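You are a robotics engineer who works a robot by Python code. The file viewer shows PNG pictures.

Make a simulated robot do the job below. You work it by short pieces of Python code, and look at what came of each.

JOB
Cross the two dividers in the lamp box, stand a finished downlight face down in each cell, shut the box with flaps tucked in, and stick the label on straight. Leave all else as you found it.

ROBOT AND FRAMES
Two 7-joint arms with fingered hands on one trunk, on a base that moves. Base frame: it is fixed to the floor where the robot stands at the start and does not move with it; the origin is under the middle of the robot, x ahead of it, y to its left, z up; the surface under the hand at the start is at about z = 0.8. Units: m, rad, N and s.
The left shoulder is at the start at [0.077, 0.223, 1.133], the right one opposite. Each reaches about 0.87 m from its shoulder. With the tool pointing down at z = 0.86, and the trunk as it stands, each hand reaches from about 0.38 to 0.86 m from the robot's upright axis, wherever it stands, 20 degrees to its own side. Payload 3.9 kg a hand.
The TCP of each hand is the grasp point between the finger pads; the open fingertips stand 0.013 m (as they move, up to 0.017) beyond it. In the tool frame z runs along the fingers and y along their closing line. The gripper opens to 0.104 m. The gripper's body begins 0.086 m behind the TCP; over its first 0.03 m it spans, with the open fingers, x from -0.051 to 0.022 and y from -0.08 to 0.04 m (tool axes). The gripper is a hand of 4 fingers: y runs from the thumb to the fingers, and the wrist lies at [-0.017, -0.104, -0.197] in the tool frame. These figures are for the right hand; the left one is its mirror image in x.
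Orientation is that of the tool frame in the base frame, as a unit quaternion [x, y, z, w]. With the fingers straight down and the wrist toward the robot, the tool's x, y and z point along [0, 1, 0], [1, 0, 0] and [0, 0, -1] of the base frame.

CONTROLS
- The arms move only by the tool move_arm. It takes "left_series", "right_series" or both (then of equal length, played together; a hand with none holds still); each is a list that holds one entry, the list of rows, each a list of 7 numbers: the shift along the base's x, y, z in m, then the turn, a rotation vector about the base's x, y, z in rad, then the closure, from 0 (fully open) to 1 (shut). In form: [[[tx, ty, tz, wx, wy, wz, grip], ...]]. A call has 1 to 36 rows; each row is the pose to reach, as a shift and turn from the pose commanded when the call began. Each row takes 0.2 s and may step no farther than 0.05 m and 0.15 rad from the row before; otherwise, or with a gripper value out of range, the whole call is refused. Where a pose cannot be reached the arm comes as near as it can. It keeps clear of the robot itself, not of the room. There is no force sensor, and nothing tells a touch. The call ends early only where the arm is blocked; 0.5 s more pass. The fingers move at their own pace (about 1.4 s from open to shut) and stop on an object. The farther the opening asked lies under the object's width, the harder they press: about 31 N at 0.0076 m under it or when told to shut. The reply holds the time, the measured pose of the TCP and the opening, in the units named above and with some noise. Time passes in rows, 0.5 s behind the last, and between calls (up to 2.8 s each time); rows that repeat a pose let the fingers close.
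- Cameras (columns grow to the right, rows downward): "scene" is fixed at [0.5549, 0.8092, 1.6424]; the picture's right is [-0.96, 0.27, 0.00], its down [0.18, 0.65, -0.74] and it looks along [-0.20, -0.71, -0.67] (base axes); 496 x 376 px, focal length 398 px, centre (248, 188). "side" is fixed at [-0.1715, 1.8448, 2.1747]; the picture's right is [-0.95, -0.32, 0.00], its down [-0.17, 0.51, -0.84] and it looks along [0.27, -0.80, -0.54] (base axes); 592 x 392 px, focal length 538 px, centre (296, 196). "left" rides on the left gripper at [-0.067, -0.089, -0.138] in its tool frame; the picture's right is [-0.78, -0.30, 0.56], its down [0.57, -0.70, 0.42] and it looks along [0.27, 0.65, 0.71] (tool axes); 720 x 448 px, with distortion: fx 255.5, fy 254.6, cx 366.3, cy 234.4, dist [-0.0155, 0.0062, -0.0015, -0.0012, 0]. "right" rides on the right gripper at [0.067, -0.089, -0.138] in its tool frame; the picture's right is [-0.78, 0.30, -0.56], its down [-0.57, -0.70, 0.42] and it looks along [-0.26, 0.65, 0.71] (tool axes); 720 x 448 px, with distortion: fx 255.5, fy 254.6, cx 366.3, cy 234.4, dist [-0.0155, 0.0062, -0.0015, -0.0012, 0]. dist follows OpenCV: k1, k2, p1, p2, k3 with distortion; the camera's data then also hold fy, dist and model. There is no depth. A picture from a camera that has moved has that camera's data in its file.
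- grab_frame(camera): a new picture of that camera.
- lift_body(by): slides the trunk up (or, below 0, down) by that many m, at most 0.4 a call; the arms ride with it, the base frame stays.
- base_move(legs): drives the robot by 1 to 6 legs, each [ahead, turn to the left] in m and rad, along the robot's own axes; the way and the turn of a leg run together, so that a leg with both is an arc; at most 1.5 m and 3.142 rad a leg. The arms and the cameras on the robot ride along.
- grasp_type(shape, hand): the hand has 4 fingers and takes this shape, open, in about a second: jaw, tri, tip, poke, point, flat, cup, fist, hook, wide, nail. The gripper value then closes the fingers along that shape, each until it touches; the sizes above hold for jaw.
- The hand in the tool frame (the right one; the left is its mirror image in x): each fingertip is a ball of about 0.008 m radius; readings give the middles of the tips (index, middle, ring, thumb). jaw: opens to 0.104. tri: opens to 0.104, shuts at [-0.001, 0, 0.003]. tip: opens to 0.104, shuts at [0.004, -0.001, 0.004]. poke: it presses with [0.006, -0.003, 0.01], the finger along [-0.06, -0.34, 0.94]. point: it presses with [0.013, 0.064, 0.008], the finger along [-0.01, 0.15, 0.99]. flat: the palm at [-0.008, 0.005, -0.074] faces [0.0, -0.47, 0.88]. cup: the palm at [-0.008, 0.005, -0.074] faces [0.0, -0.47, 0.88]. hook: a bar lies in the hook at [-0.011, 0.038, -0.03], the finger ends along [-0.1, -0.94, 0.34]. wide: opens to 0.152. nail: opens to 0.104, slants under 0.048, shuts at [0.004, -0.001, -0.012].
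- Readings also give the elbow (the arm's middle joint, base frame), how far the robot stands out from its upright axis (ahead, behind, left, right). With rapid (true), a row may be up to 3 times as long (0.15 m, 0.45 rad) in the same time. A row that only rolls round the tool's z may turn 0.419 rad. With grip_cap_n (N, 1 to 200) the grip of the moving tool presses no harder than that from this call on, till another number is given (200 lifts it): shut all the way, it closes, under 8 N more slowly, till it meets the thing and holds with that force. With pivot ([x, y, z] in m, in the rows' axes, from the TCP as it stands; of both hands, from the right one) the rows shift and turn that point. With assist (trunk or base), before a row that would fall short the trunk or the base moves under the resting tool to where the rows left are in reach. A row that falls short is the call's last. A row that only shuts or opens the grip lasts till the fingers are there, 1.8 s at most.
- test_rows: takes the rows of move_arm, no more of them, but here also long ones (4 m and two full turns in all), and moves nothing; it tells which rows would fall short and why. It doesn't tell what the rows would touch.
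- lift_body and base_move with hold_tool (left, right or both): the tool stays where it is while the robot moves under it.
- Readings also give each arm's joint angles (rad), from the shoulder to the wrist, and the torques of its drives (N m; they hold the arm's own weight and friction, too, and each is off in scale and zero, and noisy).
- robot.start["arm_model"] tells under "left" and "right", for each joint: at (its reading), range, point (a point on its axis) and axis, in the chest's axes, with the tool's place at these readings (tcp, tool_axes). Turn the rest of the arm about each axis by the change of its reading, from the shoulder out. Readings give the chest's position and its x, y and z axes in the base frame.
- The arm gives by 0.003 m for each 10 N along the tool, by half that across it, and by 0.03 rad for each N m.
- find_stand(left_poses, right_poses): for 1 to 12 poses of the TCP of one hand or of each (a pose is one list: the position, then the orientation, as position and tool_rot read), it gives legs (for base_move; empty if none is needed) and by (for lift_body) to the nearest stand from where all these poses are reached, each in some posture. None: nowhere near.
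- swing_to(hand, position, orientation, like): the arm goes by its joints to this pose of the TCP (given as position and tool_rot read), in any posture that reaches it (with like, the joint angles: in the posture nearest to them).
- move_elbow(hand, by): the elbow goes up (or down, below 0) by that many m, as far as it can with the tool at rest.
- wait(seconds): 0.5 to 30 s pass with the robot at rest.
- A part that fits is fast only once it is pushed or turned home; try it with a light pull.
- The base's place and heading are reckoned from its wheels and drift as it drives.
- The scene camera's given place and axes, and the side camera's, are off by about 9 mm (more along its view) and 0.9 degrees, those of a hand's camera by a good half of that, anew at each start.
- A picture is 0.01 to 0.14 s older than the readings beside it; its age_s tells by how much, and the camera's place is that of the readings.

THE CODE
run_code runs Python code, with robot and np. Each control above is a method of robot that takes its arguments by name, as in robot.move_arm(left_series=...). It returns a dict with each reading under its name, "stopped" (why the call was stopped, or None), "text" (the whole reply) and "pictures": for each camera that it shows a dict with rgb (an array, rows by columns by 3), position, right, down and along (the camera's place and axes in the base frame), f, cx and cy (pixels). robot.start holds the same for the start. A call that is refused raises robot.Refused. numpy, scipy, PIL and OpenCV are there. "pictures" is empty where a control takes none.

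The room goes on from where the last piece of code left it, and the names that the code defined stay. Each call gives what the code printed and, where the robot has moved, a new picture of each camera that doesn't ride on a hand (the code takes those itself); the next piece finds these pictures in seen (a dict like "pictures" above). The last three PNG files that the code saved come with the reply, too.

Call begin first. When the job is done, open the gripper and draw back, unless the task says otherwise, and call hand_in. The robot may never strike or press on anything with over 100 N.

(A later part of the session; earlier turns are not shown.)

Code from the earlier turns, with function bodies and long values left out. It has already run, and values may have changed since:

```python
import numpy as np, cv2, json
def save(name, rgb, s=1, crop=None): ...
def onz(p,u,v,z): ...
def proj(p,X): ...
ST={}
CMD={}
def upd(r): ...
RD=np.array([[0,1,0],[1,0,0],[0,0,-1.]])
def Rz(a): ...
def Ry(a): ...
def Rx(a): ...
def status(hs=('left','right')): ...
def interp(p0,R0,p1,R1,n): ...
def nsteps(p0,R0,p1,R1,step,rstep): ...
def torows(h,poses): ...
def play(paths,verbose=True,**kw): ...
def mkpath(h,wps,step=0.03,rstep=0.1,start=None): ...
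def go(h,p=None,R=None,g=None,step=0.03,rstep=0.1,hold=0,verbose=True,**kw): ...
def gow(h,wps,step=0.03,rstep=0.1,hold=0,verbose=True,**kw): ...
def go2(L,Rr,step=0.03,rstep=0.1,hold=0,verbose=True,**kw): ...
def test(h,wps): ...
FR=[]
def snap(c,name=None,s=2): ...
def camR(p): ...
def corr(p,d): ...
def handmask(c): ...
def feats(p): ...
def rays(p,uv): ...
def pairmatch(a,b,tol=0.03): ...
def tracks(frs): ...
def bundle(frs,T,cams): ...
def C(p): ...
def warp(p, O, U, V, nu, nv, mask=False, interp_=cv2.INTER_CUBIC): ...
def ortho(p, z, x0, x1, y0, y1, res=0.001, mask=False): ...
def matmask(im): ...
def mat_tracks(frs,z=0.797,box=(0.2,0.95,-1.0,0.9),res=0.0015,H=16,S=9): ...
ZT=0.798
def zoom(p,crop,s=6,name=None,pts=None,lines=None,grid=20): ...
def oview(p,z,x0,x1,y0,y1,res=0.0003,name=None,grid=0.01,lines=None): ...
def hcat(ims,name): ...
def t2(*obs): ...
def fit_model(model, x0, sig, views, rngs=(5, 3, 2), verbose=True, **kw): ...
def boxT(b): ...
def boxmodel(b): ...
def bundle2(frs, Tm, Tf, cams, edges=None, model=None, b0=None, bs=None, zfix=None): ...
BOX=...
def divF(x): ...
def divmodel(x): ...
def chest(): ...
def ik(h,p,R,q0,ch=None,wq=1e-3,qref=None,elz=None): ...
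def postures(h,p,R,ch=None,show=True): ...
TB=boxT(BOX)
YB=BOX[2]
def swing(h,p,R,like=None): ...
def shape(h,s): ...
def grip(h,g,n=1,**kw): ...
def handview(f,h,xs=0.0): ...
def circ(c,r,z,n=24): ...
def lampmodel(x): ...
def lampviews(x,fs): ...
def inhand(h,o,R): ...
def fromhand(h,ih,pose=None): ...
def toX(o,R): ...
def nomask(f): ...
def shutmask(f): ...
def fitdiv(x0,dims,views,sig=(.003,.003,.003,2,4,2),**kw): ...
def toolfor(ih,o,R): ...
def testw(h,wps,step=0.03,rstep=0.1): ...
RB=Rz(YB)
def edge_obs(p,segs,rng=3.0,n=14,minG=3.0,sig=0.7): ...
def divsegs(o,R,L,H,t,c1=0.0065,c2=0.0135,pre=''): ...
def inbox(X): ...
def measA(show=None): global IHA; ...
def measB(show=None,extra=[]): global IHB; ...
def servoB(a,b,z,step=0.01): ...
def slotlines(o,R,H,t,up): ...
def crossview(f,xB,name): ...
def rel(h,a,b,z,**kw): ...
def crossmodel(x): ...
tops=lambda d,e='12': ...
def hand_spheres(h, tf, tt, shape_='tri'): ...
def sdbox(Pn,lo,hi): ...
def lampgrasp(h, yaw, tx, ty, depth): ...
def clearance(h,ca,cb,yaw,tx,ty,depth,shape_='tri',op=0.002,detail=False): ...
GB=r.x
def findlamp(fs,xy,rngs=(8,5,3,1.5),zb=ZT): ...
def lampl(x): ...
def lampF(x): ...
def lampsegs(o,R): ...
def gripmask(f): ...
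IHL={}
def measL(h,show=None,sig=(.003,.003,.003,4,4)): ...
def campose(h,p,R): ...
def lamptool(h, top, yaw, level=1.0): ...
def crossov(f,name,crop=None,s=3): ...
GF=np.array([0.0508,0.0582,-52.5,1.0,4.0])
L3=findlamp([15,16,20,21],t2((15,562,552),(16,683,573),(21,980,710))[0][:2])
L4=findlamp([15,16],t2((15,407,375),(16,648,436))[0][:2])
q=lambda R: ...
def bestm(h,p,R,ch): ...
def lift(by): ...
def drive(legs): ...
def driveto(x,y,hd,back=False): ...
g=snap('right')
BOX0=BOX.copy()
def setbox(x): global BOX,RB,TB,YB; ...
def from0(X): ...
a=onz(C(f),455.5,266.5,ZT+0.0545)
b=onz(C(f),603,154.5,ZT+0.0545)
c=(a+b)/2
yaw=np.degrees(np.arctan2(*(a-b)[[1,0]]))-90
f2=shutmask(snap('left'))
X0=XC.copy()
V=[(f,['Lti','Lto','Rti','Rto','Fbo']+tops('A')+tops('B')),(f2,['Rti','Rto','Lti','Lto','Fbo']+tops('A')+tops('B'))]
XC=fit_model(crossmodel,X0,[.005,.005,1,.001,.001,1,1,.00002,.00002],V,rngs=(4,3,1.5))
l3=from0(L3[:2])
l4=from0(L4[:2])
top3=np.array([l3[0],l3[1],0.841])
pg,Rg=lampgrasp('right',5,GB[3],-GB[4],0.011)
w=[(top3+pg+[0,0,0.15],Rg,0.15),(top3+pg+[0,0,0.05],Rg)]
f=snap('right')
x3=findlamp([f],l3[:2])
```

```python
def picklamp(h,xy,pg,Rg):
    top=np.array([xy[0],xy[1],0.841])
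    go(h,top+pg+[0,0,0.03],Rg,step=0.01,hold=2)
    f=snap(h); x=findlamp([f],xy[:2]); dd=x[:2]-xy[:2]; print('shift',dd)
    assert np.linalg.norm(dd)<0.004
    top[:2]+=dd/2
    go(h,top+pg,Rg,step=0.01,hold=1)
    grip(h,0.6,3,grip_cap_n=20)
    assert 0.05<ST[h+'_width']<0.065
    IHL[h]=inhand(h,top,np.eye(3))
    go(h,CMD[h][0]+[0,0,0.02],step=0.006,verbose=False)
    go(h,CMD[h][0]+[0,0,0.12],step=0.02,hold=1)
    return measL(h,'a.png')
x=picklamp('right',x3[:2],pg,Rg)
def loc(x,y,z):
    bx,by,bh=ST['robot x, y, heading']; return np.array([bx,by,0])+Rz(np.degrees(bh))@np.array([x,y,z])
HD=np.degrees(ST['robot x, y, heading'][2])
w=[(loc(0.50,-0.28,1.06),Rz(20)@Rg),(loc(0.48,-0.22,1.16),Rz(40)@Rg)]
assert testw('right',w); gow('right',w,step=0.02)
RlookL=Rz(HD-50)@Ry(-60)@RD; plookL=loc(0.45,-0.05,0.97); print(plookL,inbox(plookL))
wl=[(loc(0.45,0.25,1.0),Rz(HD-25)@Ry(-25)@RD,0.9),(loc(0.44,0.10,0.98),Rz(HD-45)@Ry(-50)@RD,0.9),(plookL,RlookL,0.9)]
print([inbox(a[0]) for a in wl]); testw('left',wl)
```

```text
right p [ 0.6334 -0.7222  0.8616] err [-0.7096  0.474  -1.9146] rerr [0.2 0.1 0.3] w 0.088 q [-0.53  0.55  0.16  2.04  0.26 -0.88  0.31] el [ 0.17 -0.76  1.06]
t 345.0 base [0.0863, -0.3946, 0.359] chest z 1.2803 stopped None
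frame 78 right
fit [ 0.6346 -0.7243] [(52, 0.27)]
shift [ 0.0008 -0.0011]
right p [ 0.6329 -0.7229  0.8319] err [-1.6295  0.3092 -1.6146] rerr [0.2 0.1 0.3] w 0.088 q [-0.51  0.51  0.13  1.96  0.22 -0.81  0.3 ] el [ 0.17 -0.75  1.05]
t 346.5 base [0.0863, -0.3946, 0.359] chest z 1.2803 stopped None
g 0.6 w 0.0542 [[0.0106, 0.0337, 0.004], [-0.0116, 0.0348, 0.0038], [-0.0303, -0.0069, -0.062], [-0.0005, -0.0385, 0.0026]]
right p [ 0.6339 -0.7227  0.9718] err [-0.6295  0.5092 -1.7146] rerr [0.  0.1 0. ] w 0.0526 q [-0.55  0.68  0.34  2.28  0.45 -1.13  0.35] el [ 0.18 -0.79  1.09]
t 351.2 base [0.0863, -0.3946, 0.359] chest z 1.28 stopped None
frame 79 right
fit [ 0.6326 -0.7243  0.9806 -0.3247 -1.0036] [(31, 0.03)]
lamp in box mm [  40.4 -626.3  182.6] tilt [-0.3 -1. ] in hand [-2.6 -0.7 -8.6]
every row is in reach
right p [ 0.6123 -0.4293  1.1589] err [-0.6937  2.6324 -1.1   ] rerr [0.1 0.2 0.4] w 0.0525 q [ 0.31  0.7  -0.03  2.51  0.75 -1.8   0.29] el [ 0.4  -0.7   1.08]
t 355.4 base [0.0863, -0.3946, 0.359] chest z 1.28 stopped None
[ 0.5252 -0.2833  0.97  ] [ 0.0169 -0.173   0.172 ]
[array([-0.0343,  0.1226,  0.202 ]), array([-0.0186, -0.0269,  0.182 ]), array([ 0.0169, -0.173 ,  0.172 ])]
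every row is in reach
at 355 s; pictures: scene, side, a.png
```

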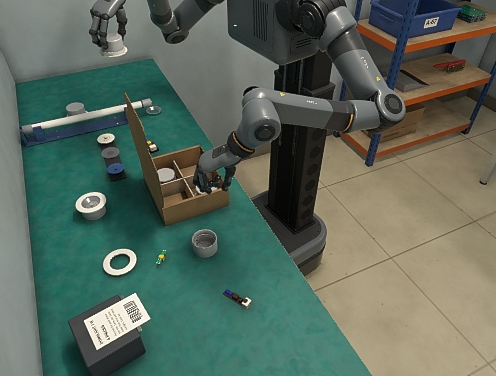

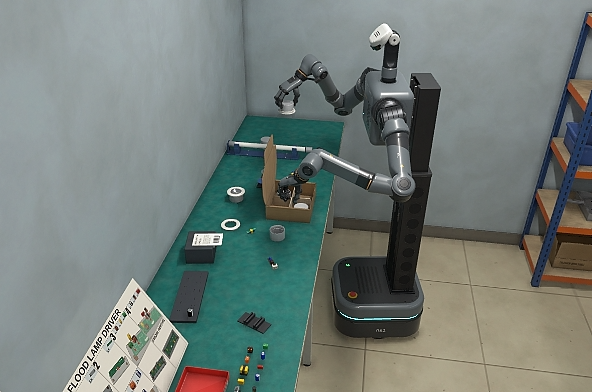

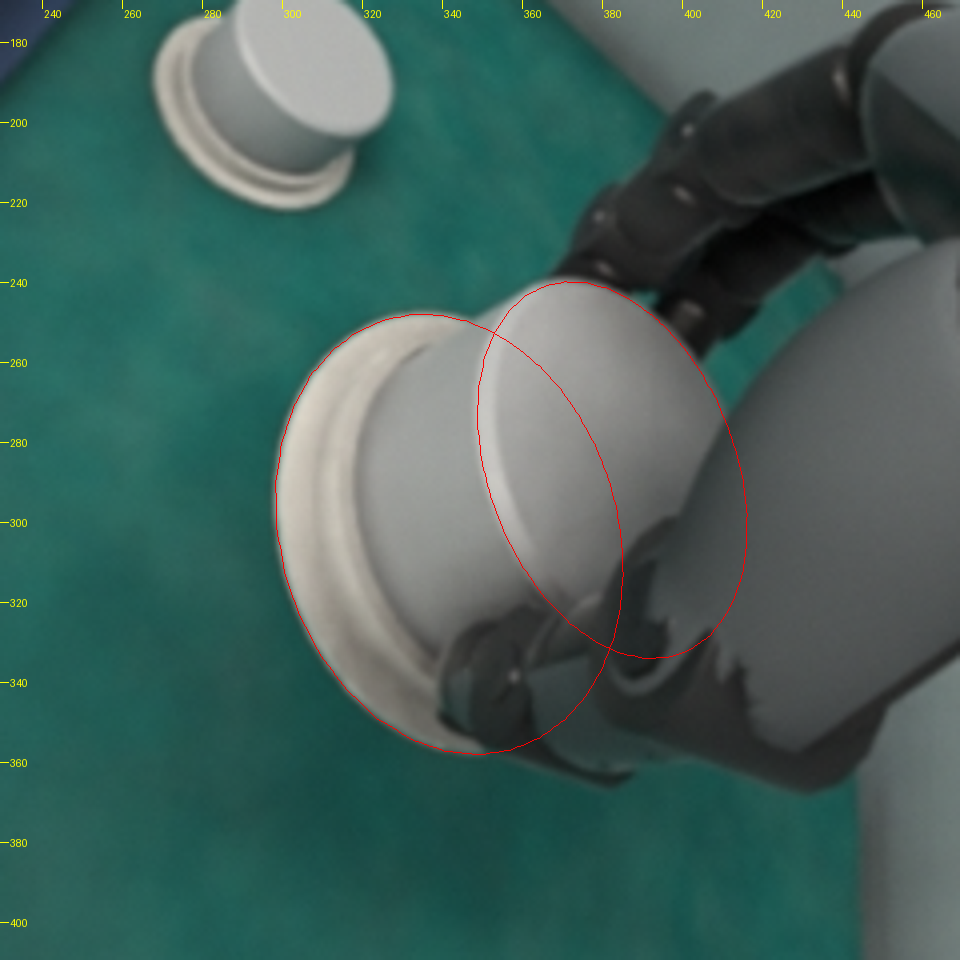

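```python
def lookface(name):
    p0,R0=CMD['left']
    gow('left',wl,hold=1)
    g=snap('left'); u,v=proj(C(g),fromhand('right',IHL['right'])[0]-[0,0,0.04])[0].astype(int); zoom(g,(u-60,v-60,u+60,v+50),6,name)
    gow('left',[wl[1],wl[0],(p0,R0)])
lookface('b.png')
yw=YB-GB[2]
w=[(loc(0.50,-0.20,1.04),Rz(45)@Rg),lamptool('right',TB(-0.01,-0.10,0.18),yw),lamptool('right',TB(0.025,0.047,0.14),yw),lamptool('right',TB(0.046,0.047,0.125),yw),lamptool('right',TB(0.046,0.047,0.046),yw)]
testw('right',w)
```

```text
left p [ 0.5246 -0.2829  0.9684] err [-0.5788  0.4103 -1.6   ] rerr [ 0.1  0.2 -0. ] w 0.0088 q [-0.21  0.44 -0.58  2.16  1.66 -0.22 -1.38] el [-0.   -0.07  1.01]
t 359.4 base [0.0863, -0.3946, 0.359] chest z 1.2798 stopped None
frame 80 left
left p [0.409  0.0803 0.9769] err [-1.   0.3 -3.1] rerr [-0.3  0.5 -0.2] w 0.0088 q [-0.2   0.96  0.1   2.2   1.15 -1.19 -0.22] el [-0.02  0.06  1.12]
t 363.2 base [0.0863, -0.3946, 0.359] chest z 1.2799 stopped None
every row is in reach
at 363 s; pictures: scene, side, b.png
```

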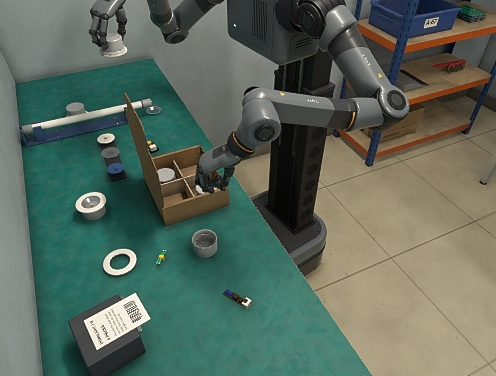

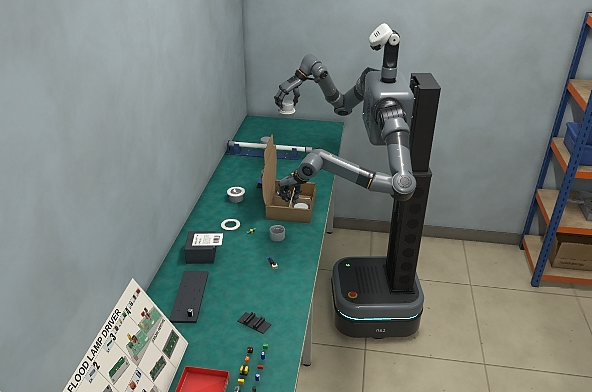

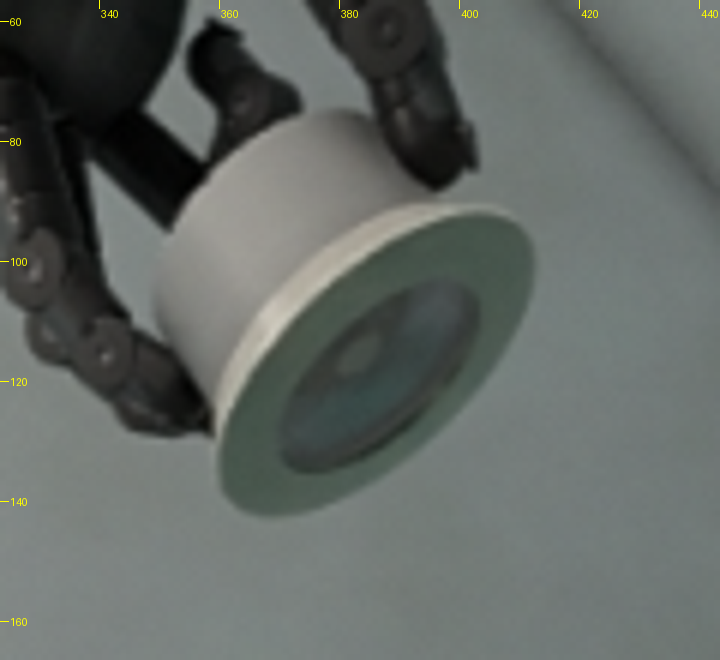

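```python
w=[(loc(0.50,-0.20,1.04),Rz(45)@Rg),lamptool('right',TB(0.0,-0.24,0.18),yw-5),lamptool('right',TB(-0.01,-0.10,0.17),yw),lamptool('right',TB(0.025,0.047,0.14),yw)]
assert testw('right',w); gow('right',w,step=0.02,hold=1)
x=measL('right'); crossov(FR[-1],'a.png')
gow('right',[lamptool('right',TB(0.046,0.047,0.125),yw),lamptool('right',TB(0.046,0.047,0.105),yw)],step=0.008,hold=1)
x=measL('right'); crossov(FR[-1],'b.png'); g=snap('left'); crossov(g,'c.png',(380,20,700,300),4)
```

```text
every row is in reach
right p [ 0.4923 -0.0635  0.9285] err [ 0.8529  0.3136 -0.7369] rerr [ 0.4 -0.1  0.4] w 0.0522 q [ 0.68  0.16 -1.16  1.66  0.13 -1.24  0.72] el [ 0.42 -0.51  1.06]
t 369.9 base [0.0863, -0.3946, 0.359] chest z 1.2791 stopped None
frame 81 right
fit [ 0.4919 -0.0662  0.9364  1.2613 -0.1724] [(32, 0.05)]
lamp in box mm [ 24.6  46.5 138.4] tilt [ 1.3 -0.2] in hand [-2.  -2.  -7.9]
right p [ 0.5134 -0.0575  0.8935] err [ 0.2001  1.6947 -1.5579] rerr [0.2 0.2 0.3] w 0.0522 q [ 0.69  0.14 -1.16  1.52  0.14 -1.13  0.7 ] el [ 0.42 -0.5   1.06]
t 371.6 base [0.0863, -0.3946, 0.359] chest z 1.2791 stopped None
frame 82 right
fit [ 0.5127 -0.0609  0.903  -0.1228 -0.2839] [(32, 0.05)]
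lamp in box mm [ 46.1  47.9 105. ] tilt [-0.1 -0.3] in hand [-2.3 -2.8 -9.4]
frame 83 left
at 372 s; pictures: scene, side, a.png, b.png, c.png
```

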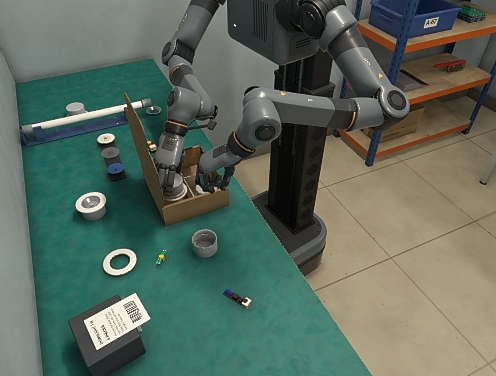

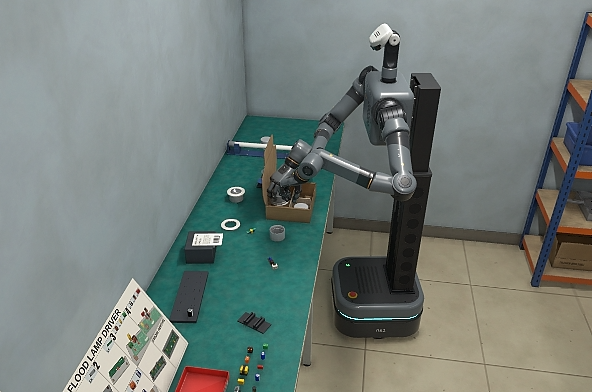

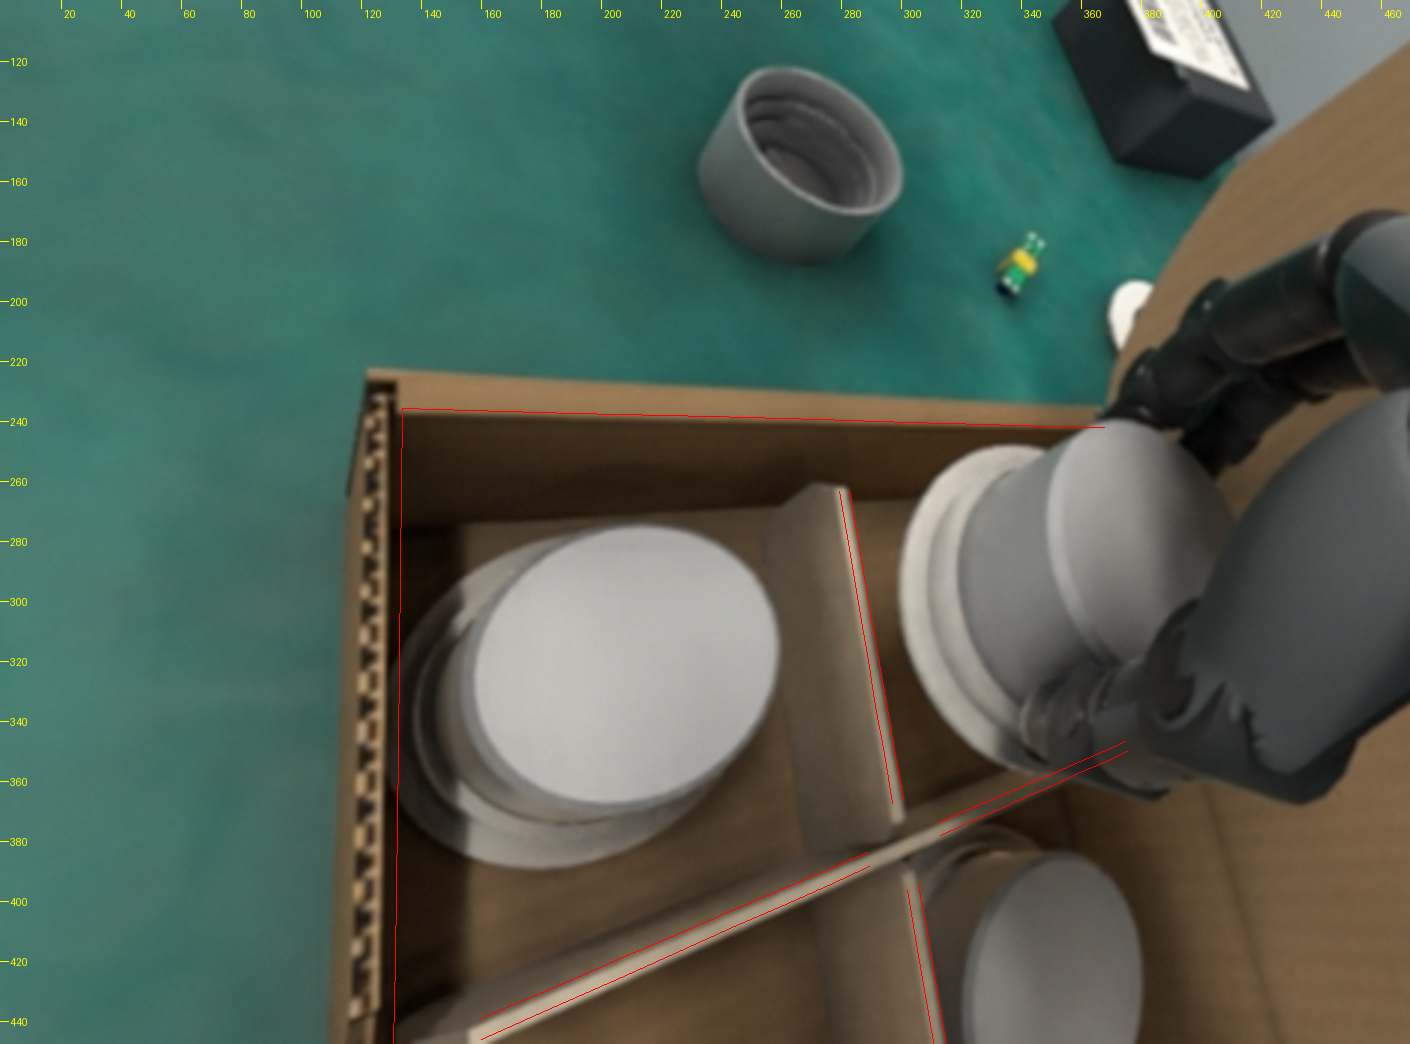

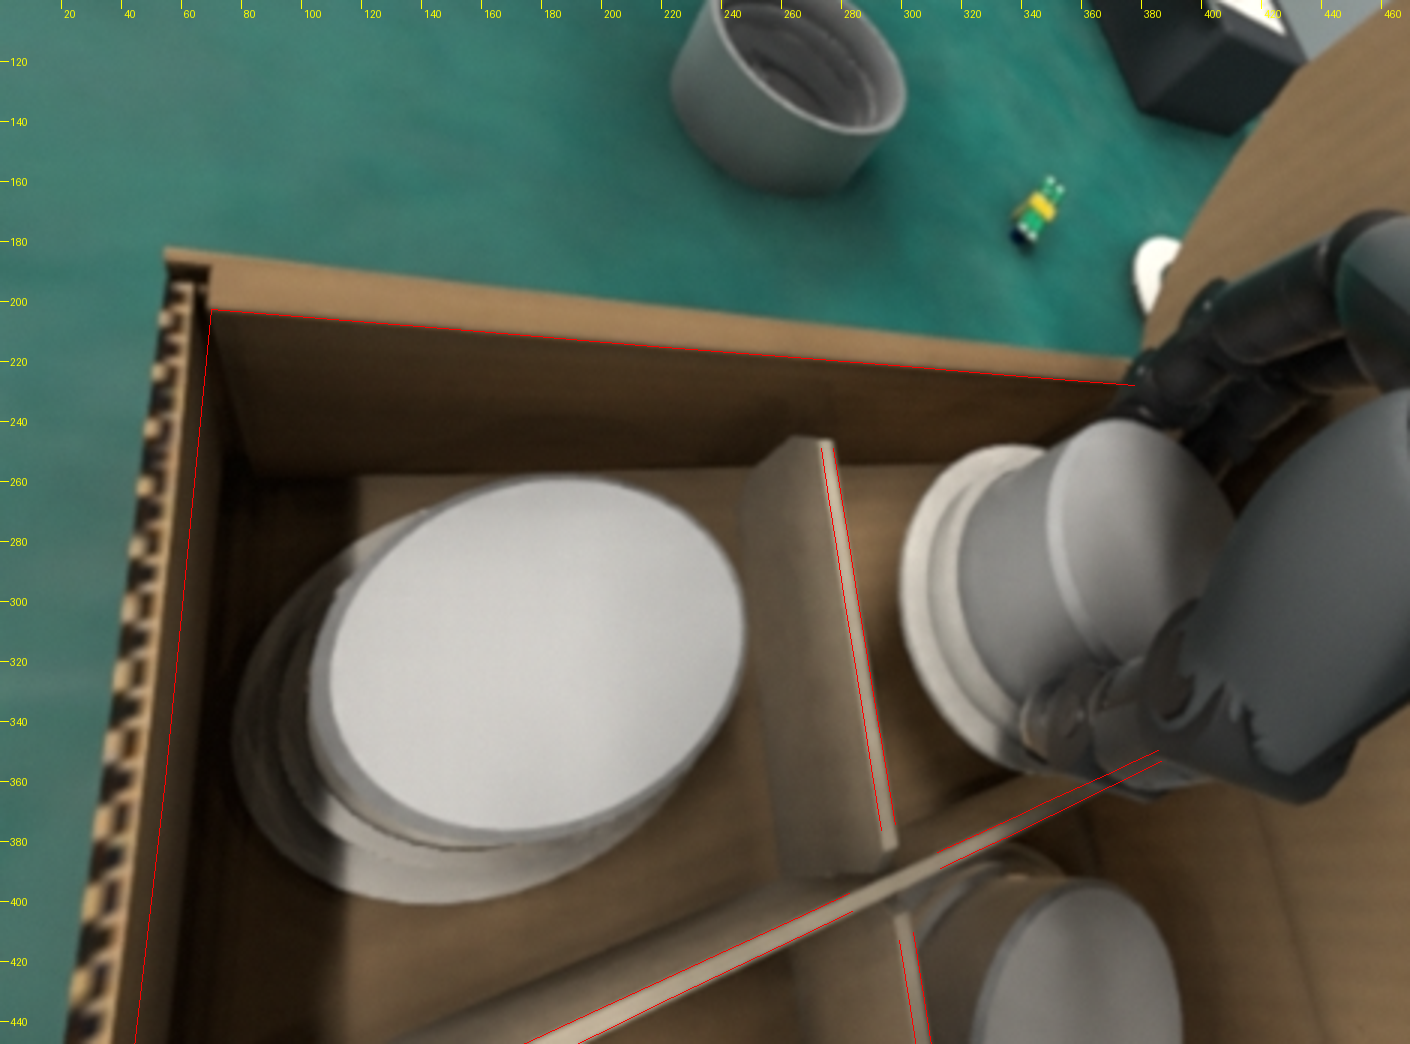

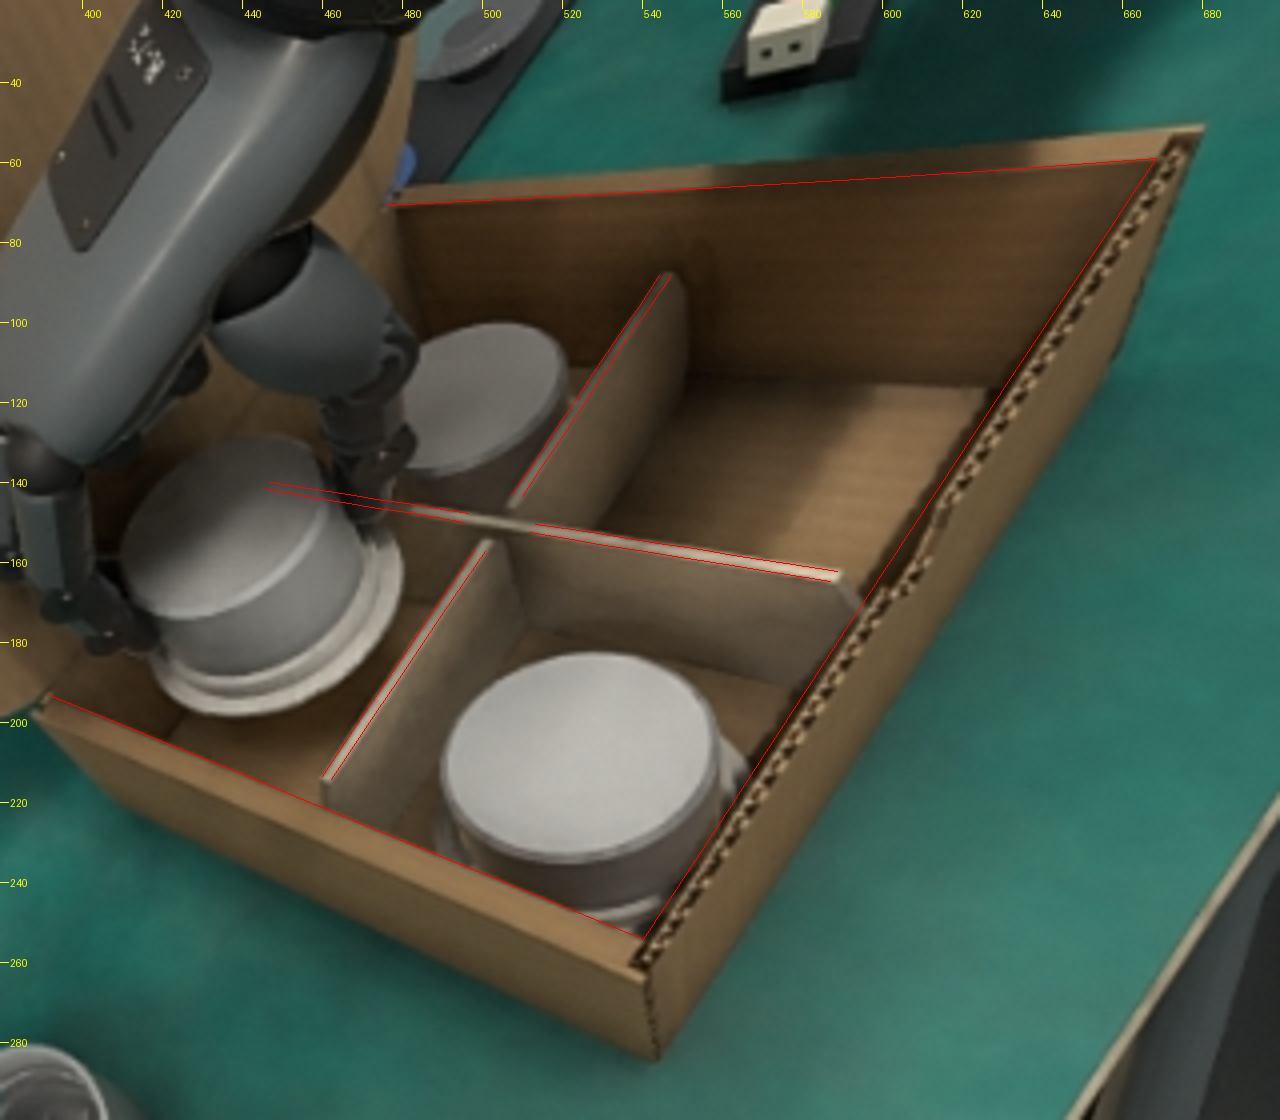

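```python
rel('right',0,-0.0005,-0.03,step=0.006,verbose=False)
rel('right',0,0,-0.0285,step=0.005,hold=1); crossov(snap('left'),'a.png',(380,20,700,300),3)
grip('right',0.36,2)
rel('right',0,0,0.025,step=0.005,verbose=False)
gow('right',[(CMD['right'][0]+RB@np.array([-0.012,-0.01,0.045]),),(TB(-0.02,-0.10,0.17),Rz(YB+35)@RD),(TB(0.0,-0.26,0.19),Rz(YB+15)@RD,0.15)],step=0.025,hold=1)
crossov(snap('left'),'b.png',(380,20,700,300),3)
pg,Rg=lampgrasp('right',5,GF[3],-GF[4],0.011); top4=np.array([l4[0]-0.004,l4[1]+0.002,0.841])
w=[(top4+pg+[-0.06,0,0.16],Rg,0.15),(top4+pg+[0,0,0.12],Rg,0.15),(top4+pg+[0,0,0.05],Rg)]
assert testw('right',w); gow('right',w,hold=2)
upd(robot.wait(seconds=1)); f=snap('right'); x4=findlamp([f],top4[:2]); print(x4[:2]-top4[:2])
zoom(f,(100,100,480,448),3,'c.png',lines=lampl(x4))
```

```text
right p [ 0.5135 -0.0595  0.8366] err [0.2069 0.186  0.0421] rerr [ 0.2  0.  -0. ] w 0.0521 q [ 0.65  0.11 -1.22  1.37  0.07 -0.99  0.76] el [ 0.4  -0.5   1.05]
t 374.7 base [0.0863, -0.3946, 0.359] chest z 1.2794 stopped None
frame 84 left
g 0.36 w 0.0675 [[0.0111, 0.0403, 0.0046], [-0.0108, 0.043, 0.0028], [-0.0302, -0.0071, -0.0554], [0.0005, -0.0428, 0.0029]]
right p [ 0.5257 -0.3717  0.9879] err [ 0.9352  0.239  -0.1   ] rerr [ 0.5  0.1 -0. ] w 0.0873 q [ 0.04  0.75 -0.68  2.51  0.11 -1.54  0.91] el [ 0.33 -0.74  1.06]
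t 381.5 base [0.0863, -0.3946, 0.359] chest z 1.2786 stopped None
frame 85 left
every row is in reach
right p [ 0.8125 -0.6417  0.8836] err [-0.8108  0.352   0.0968] rerr [ 0.2 -0.3  0.2] w 0.0873 q [ 0.14  0.83 -0.2   1.53  0.48 -0.96  0.51] el [ 0.37 -0.75  1.09]
t 385.7 base [0.0863, -0.3946, 0.359] chest z 1.2793 stopped None
frame 86 right
fit [ 0.8114 -0.6468] [(54, 0.28)]
[-0.0013 -0.0044]
at 387 s; pictures: scene, side, a.png, b.png, c.png
```

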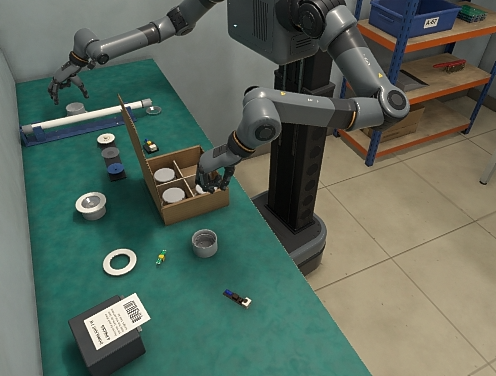

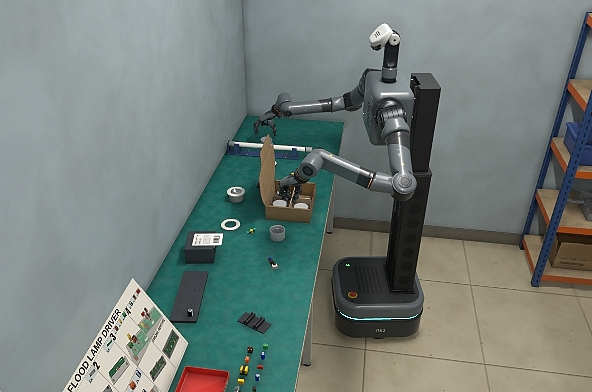

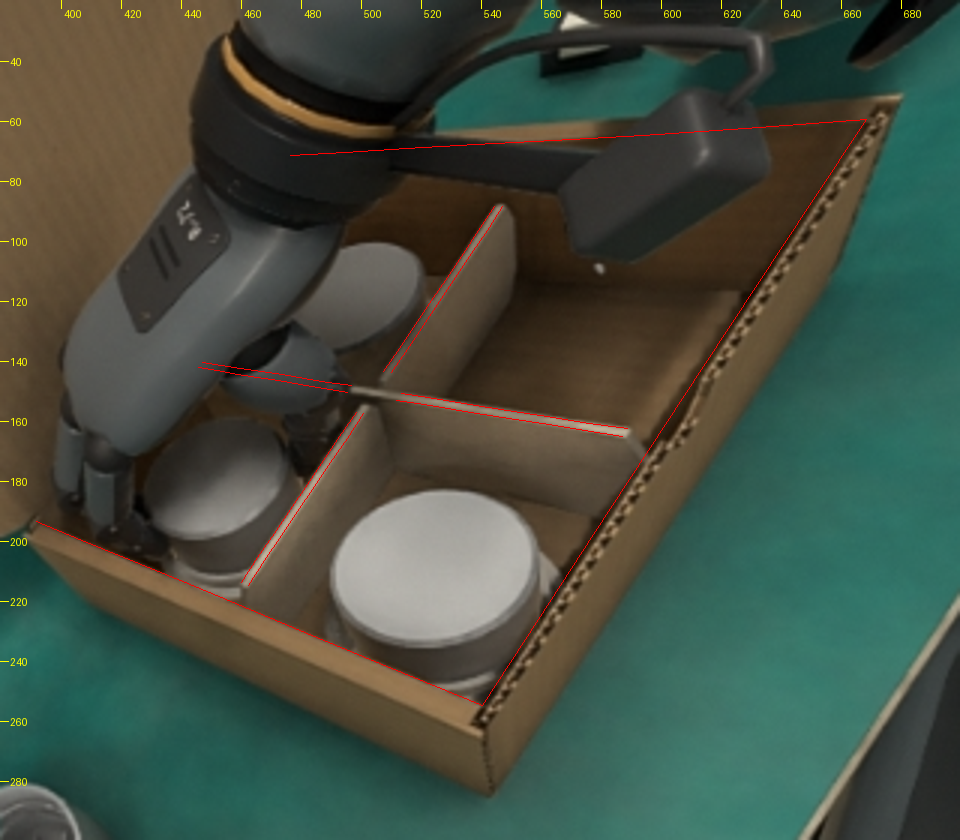

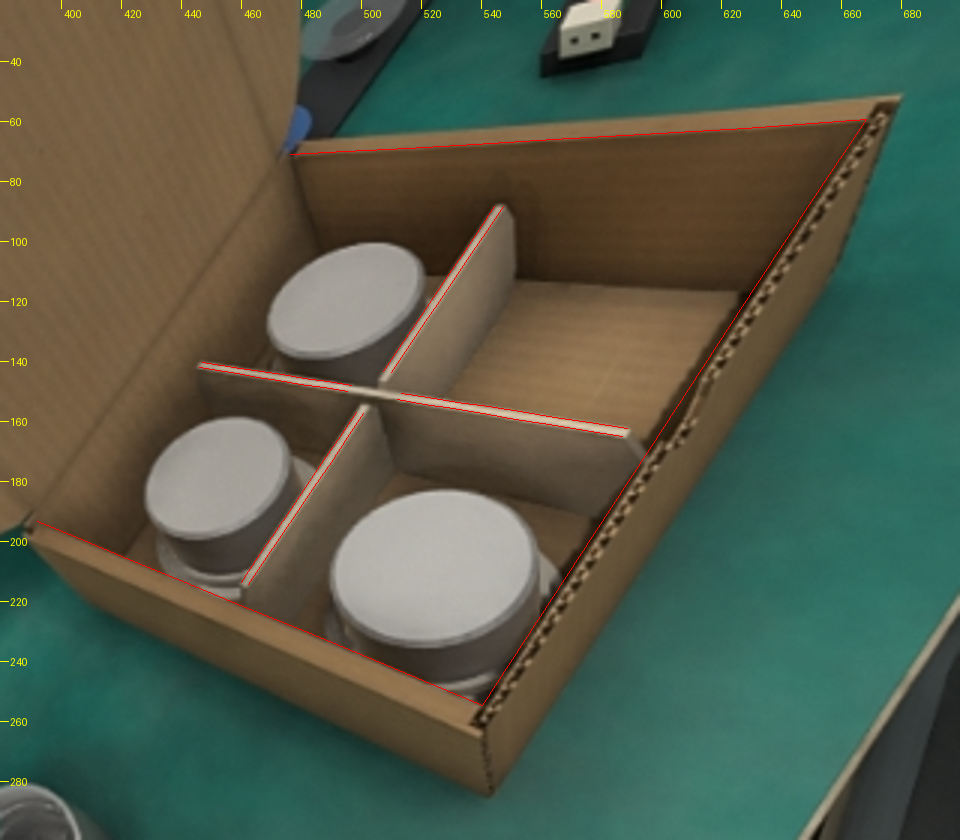

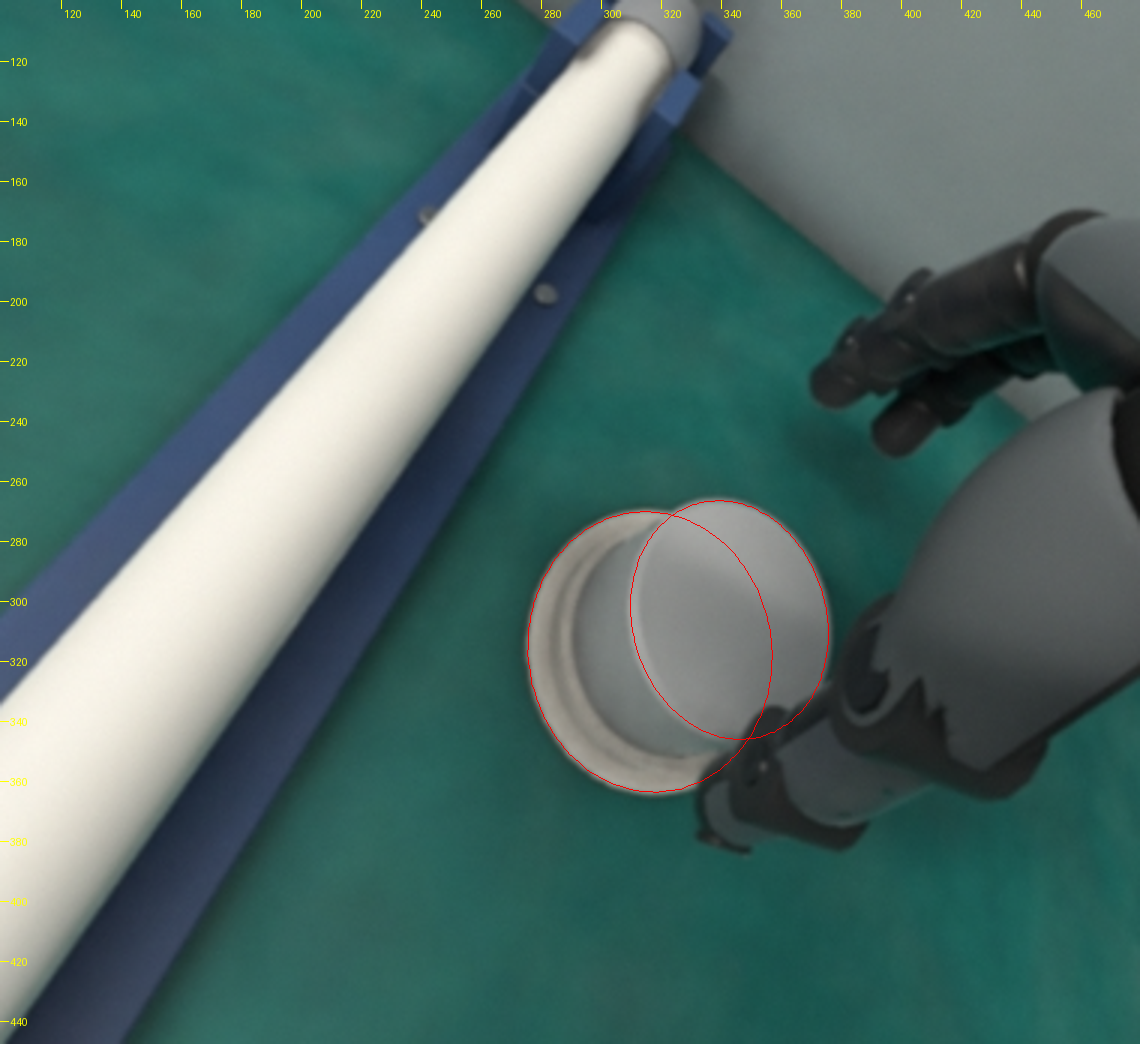

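```python
x=picklamp('right',x4[:2],pg,Rg)
w=[(loc(0.52,-0.30,1.06),Rz(20)@Rg),(loc(0.49,-0.22,1.16),Rz(40)@Rg)]
assert testw('right',w); gow('right',w,step=0.02)
assert testw('left',wl); lookface('b.png')
yw=YB-GF[2]
w=[(loc(0.50,-0.20,1.04),Rz(45)@Rg),lamptool('right',TB(0.0,-0.24,0.17),yw-5),lamptool('right',TB(-0.0495,-0.0585,0.135),yw)]
testw('right',w)
```

```text
right p [ 0.8118 -0.6477  0.8606] err [-0.2287 -1.1993 -2.9032] rerr [ 0.3 -0.2  0.2] w 0.0873 q [ 0.14  0.81 -0.21  1.48  0.46 -0.91  0.5 ] el [ 0.37 -0.75  1.08]
t 387.8 base [0.0863, -0.3946, 0.359] chest z 1.2793 stopped None
frame 87 right
fit [ 0.8124 -0.6452] [(51, 0.1)]
shift [0.001  0.0016]
right p [ 0.8118 -0.6455  0.8313] err [-0.7408  0.1811 -2.2032] rerr [ 0.3 -0.2  0.2] w 0.0873 q [ 0.15  0.77 -0.24  1.4   0.43 -0.84  0.5 ] el [ 0.37 -0.74  1.08]
t 389.0 base [0.0863, -0.3946, 0.359] chest z 1.2793 stopped None
g 0.6 w 0.0535 [[0.01, 0.0357, 0.004], [-0.0106, 0.0374, 0.0037], [-0.0292, -0.0076, -0.0597], [0.0001, -0.0362, 0.0035]]
right p [ 0.812  -0.645   0.9711] err [-0.5408  0.6811 -2.4032] rerr [ 0.3 -0.2  0.2] w 0.0531 q [ 0.15  0.95 -0.1   1.7   0.6  -1.14  0.51] el [ 0.37 -0.77  1.12]
t 393.8 base [0.0863, -0.3946, 0.359] chest z 1.279 stopped None
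frame 88 right
fit [ 0.8119 -0.6467  0.982  -0.5453 -1.4711] [(29, 0.02)]
lamp in box mm [ 230.9 -583.4  184. ] tilt [-0.5 -1.5] in hand [ -2.4  -0.  -10.8]
every row is in reach
right p [ 0.6211 -0.4273  1.1587] err [-1.2562  1.119  -1.3   ] rerr [-0.1 -0.1  0.1] w 0.0529 q [ 0.35  1.   -0.06  2.44  1.03 -1.62  0.46] el [ 0.42 -0.76  1.15]
t 398.1 base [0.0863, -0.3946, 0.359] chest z 1.279 stopped None
every row is in reach
left p [ 0.5247 -0.2818  0.9692] err [-0.4788  1.5103 -0.8   ] rerr [ 0.  -0.  -0.1] w 0.0088 q [-0.22  0.43 -0.57  2.16  1.67 -0.23 -1.39] el [-0.   -0.08  1.01]
t 402.2 base [0.0863, -0.3946, 0.359] chest z 1.2785 stopped None
frame 89 left
left p [0.4109 0.0807 0.9772] err [ 0.9  0.7 -2.8] rerr [0.1 0.4 0.2] w 0.0088 q [-0.2   0.97  0.09  2.2   1.14 -1.18 -0.21] el [-0.03  0.06  1.12]
t 406.2 base [0.0863, -0.3946, 0.359] chest z 1.2787 stopped None
every row is in reach
at 406 s; pictures: scene, side, a.png, b.png
```

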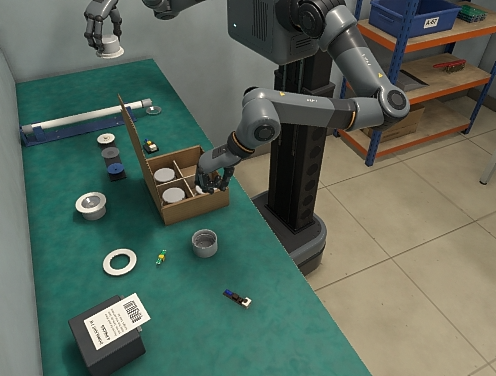

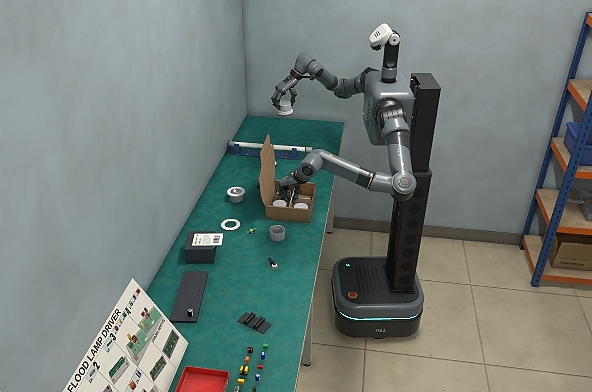

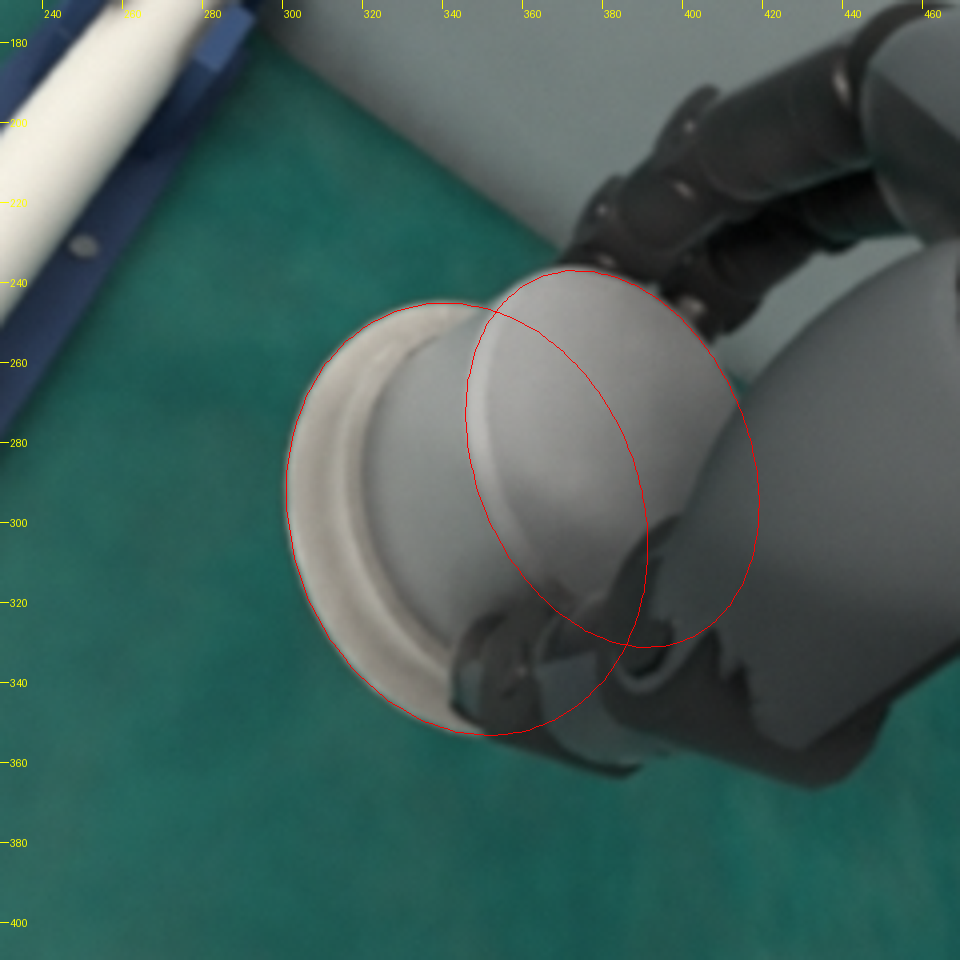

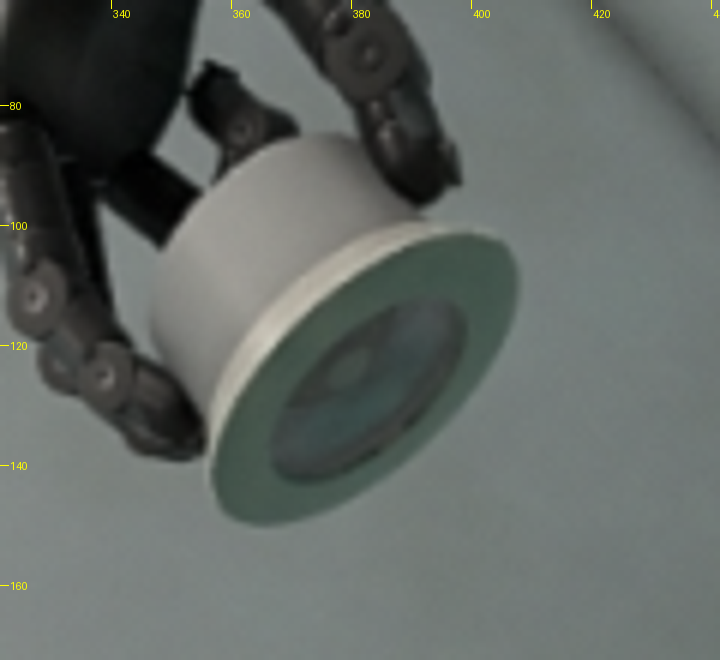

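```python
gow('right',w,step=0.02,hold=1)
x=measL('right')
gow('right',[lamptool('right',TB(-0.0498,-0.0585,0.122),yw)],step=0.008,hold=1)
x=measL('right'); crossov(FR[-1],'b.png')
```

```text
right p [ 0.4364 -0.1808  0.9201] err [-0.5605  1.5888 -2.0198] rerr [ 0.2 -0.  -0.1] w 0.0528 q [ 0.32  0.37 -1.09  2.11  0.09 -1.35  0.54] el [ 0.36 -0.61  1.02]
t 411.8 base [0.0863, -0.3946, 0.359] chest z 1.2787 stopped None
frame 90 right
fit [ 0.4371 -0.1808  0.9307 -1.207   0.3504] [(29, 0.09)]
lamp in box mm [-50.5 -55.8 132.7] tilt [-1.2  0.4] in hand [ -1.1   0.3 -10.6]
right p [ 0.4371 -0.1817  0.9075] err [-0.5879  1.352  -1.8525] rerr [-0.1  0.1 -0.2] w 0.0528 q [ 0.29  0.39 -1.1   2.09  0.06 -1.28  0.54] el [ 0.35 -0.62  1.02]
t 412.8 base [0.0863, -0.3946, 0.359] chest z 1.2787 stopped None
frame 91 right
fit [ 0.4372 -0.1819  0.919  -0.0137  0.0086] [(29, 0.04)]
lamp in box mm [-50.6 -56.9 121. ] tilt [-0.  0.] in hand [ -0.7   0.1 -11.5]
at 413 s; pictures: scene, side, b.png
```

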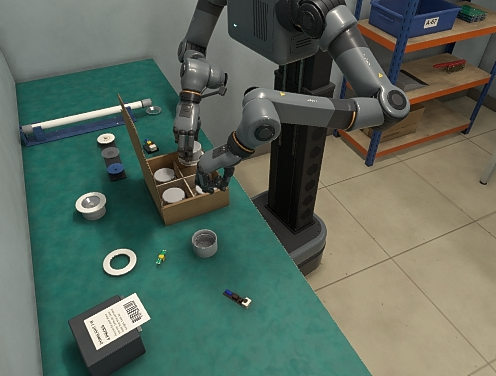

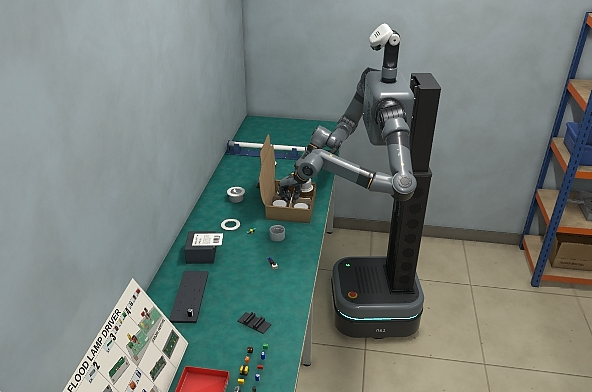

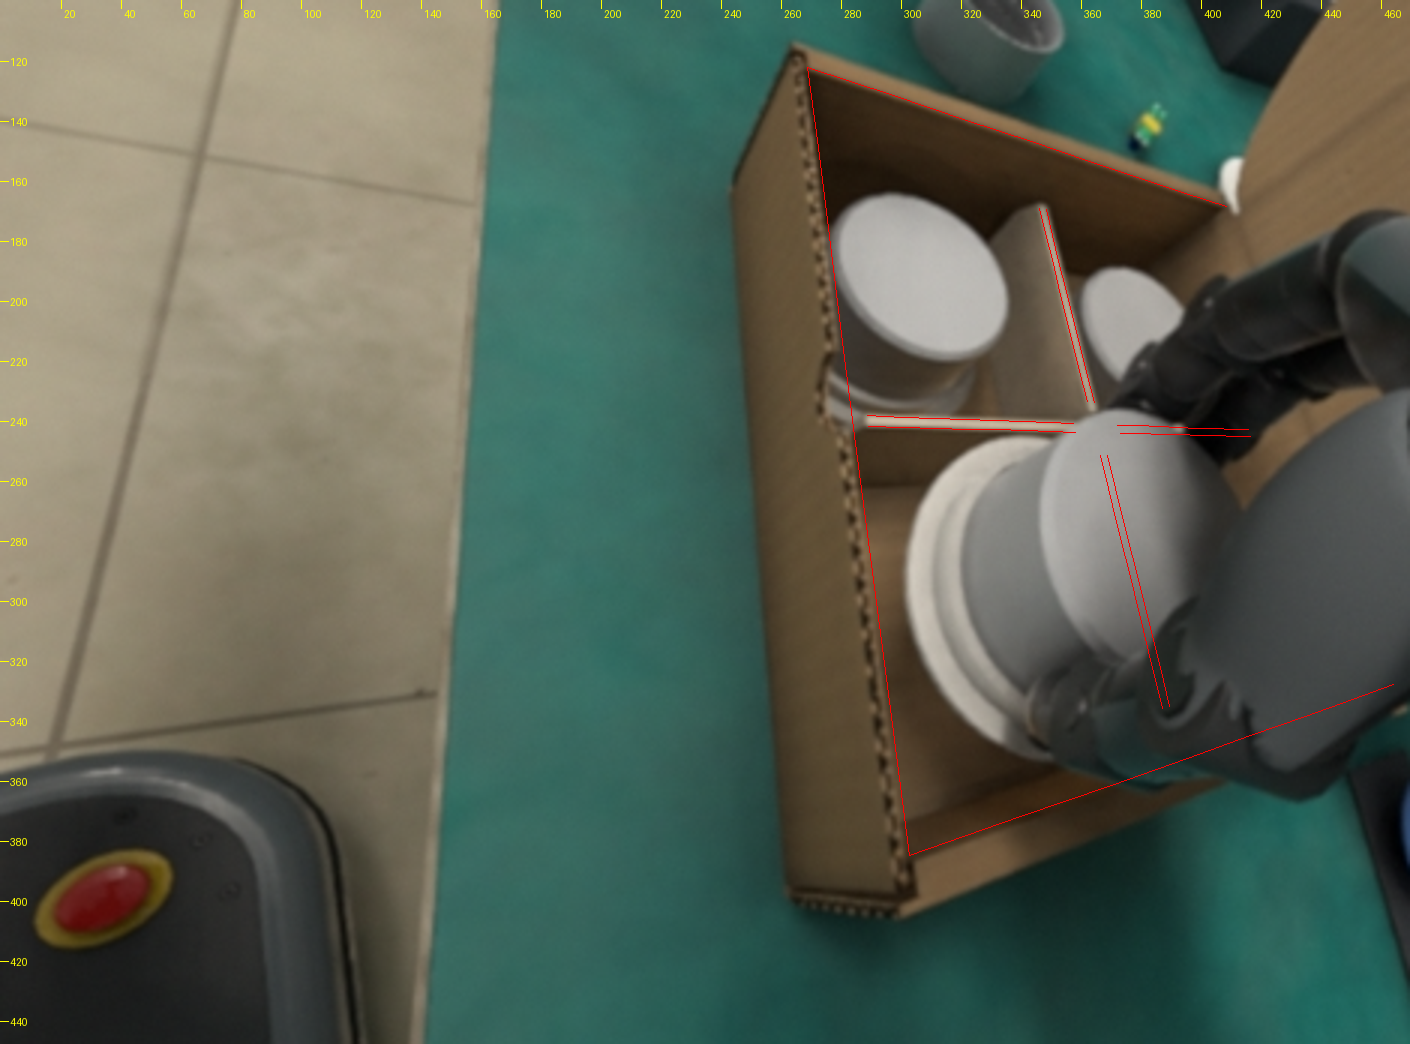

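```python
rel('right',0,-0.001,-0.04,step=0.006,verbose=False)
rel('right',0,0,-0.0345,step=0.005,hold=1); crossov(snap('left'),'a.png',(380,20,700,300),3)
grip('right',0.37,2)
rel('right',0,0,0.045,step=0.006,verbose=False)
gow('right',[(CMD['right'][0]+[0,0,0.03],),(TB(-0.02,-0.12,0.17),Rz(YB+25)@RD)],step=0.02,hold=1)
g=snap('right'); crossov(g,'b.png',(0,100,470,448),3); f=snap('left'); crossov(f,'c.png',(380,20,700,300),3)
```

```text
right p [ 0.4381 -0.1821  0.8355] err [0.2259 1.9345 0.6475] rerr [ 0.1  0.  -0.1] w 0.0528 q [ 0.23  0.39 -1.14  1.91 -0.02 -1.08  0.56] el [ 0.34 -0.62  1.01]
t 416.5 base [0.0863, -0.3946, 0.359] chest z 1.2787 stopped None
frame 92 left
g 0.37 w 0.066 [[0.0108, 0.0409, 0.004], [-0.0102, 0.0415, 0.0043], [-0.0299, -0.0071, -0.0545], [0.0001, -0.0424, 0.0026]]
right p [ 0.479  -0.2379  0.9654] err [-0.0378  0.2144 -2.6   ] rerr [0.4 0.2 0. ] w 0.0653 q [ 0.22  0.35 -0.95  2.23 -0.08 -1.6   0.81] el [ 0.34 -0.61  1.01]
t 421.6 base [0.0863, -0.3946, 0.359] chest z 1.2785 stopped None
frame 93 right
frame 94 left
at 422 s; pictures: scene, side, a.png, b.png, c.png
```

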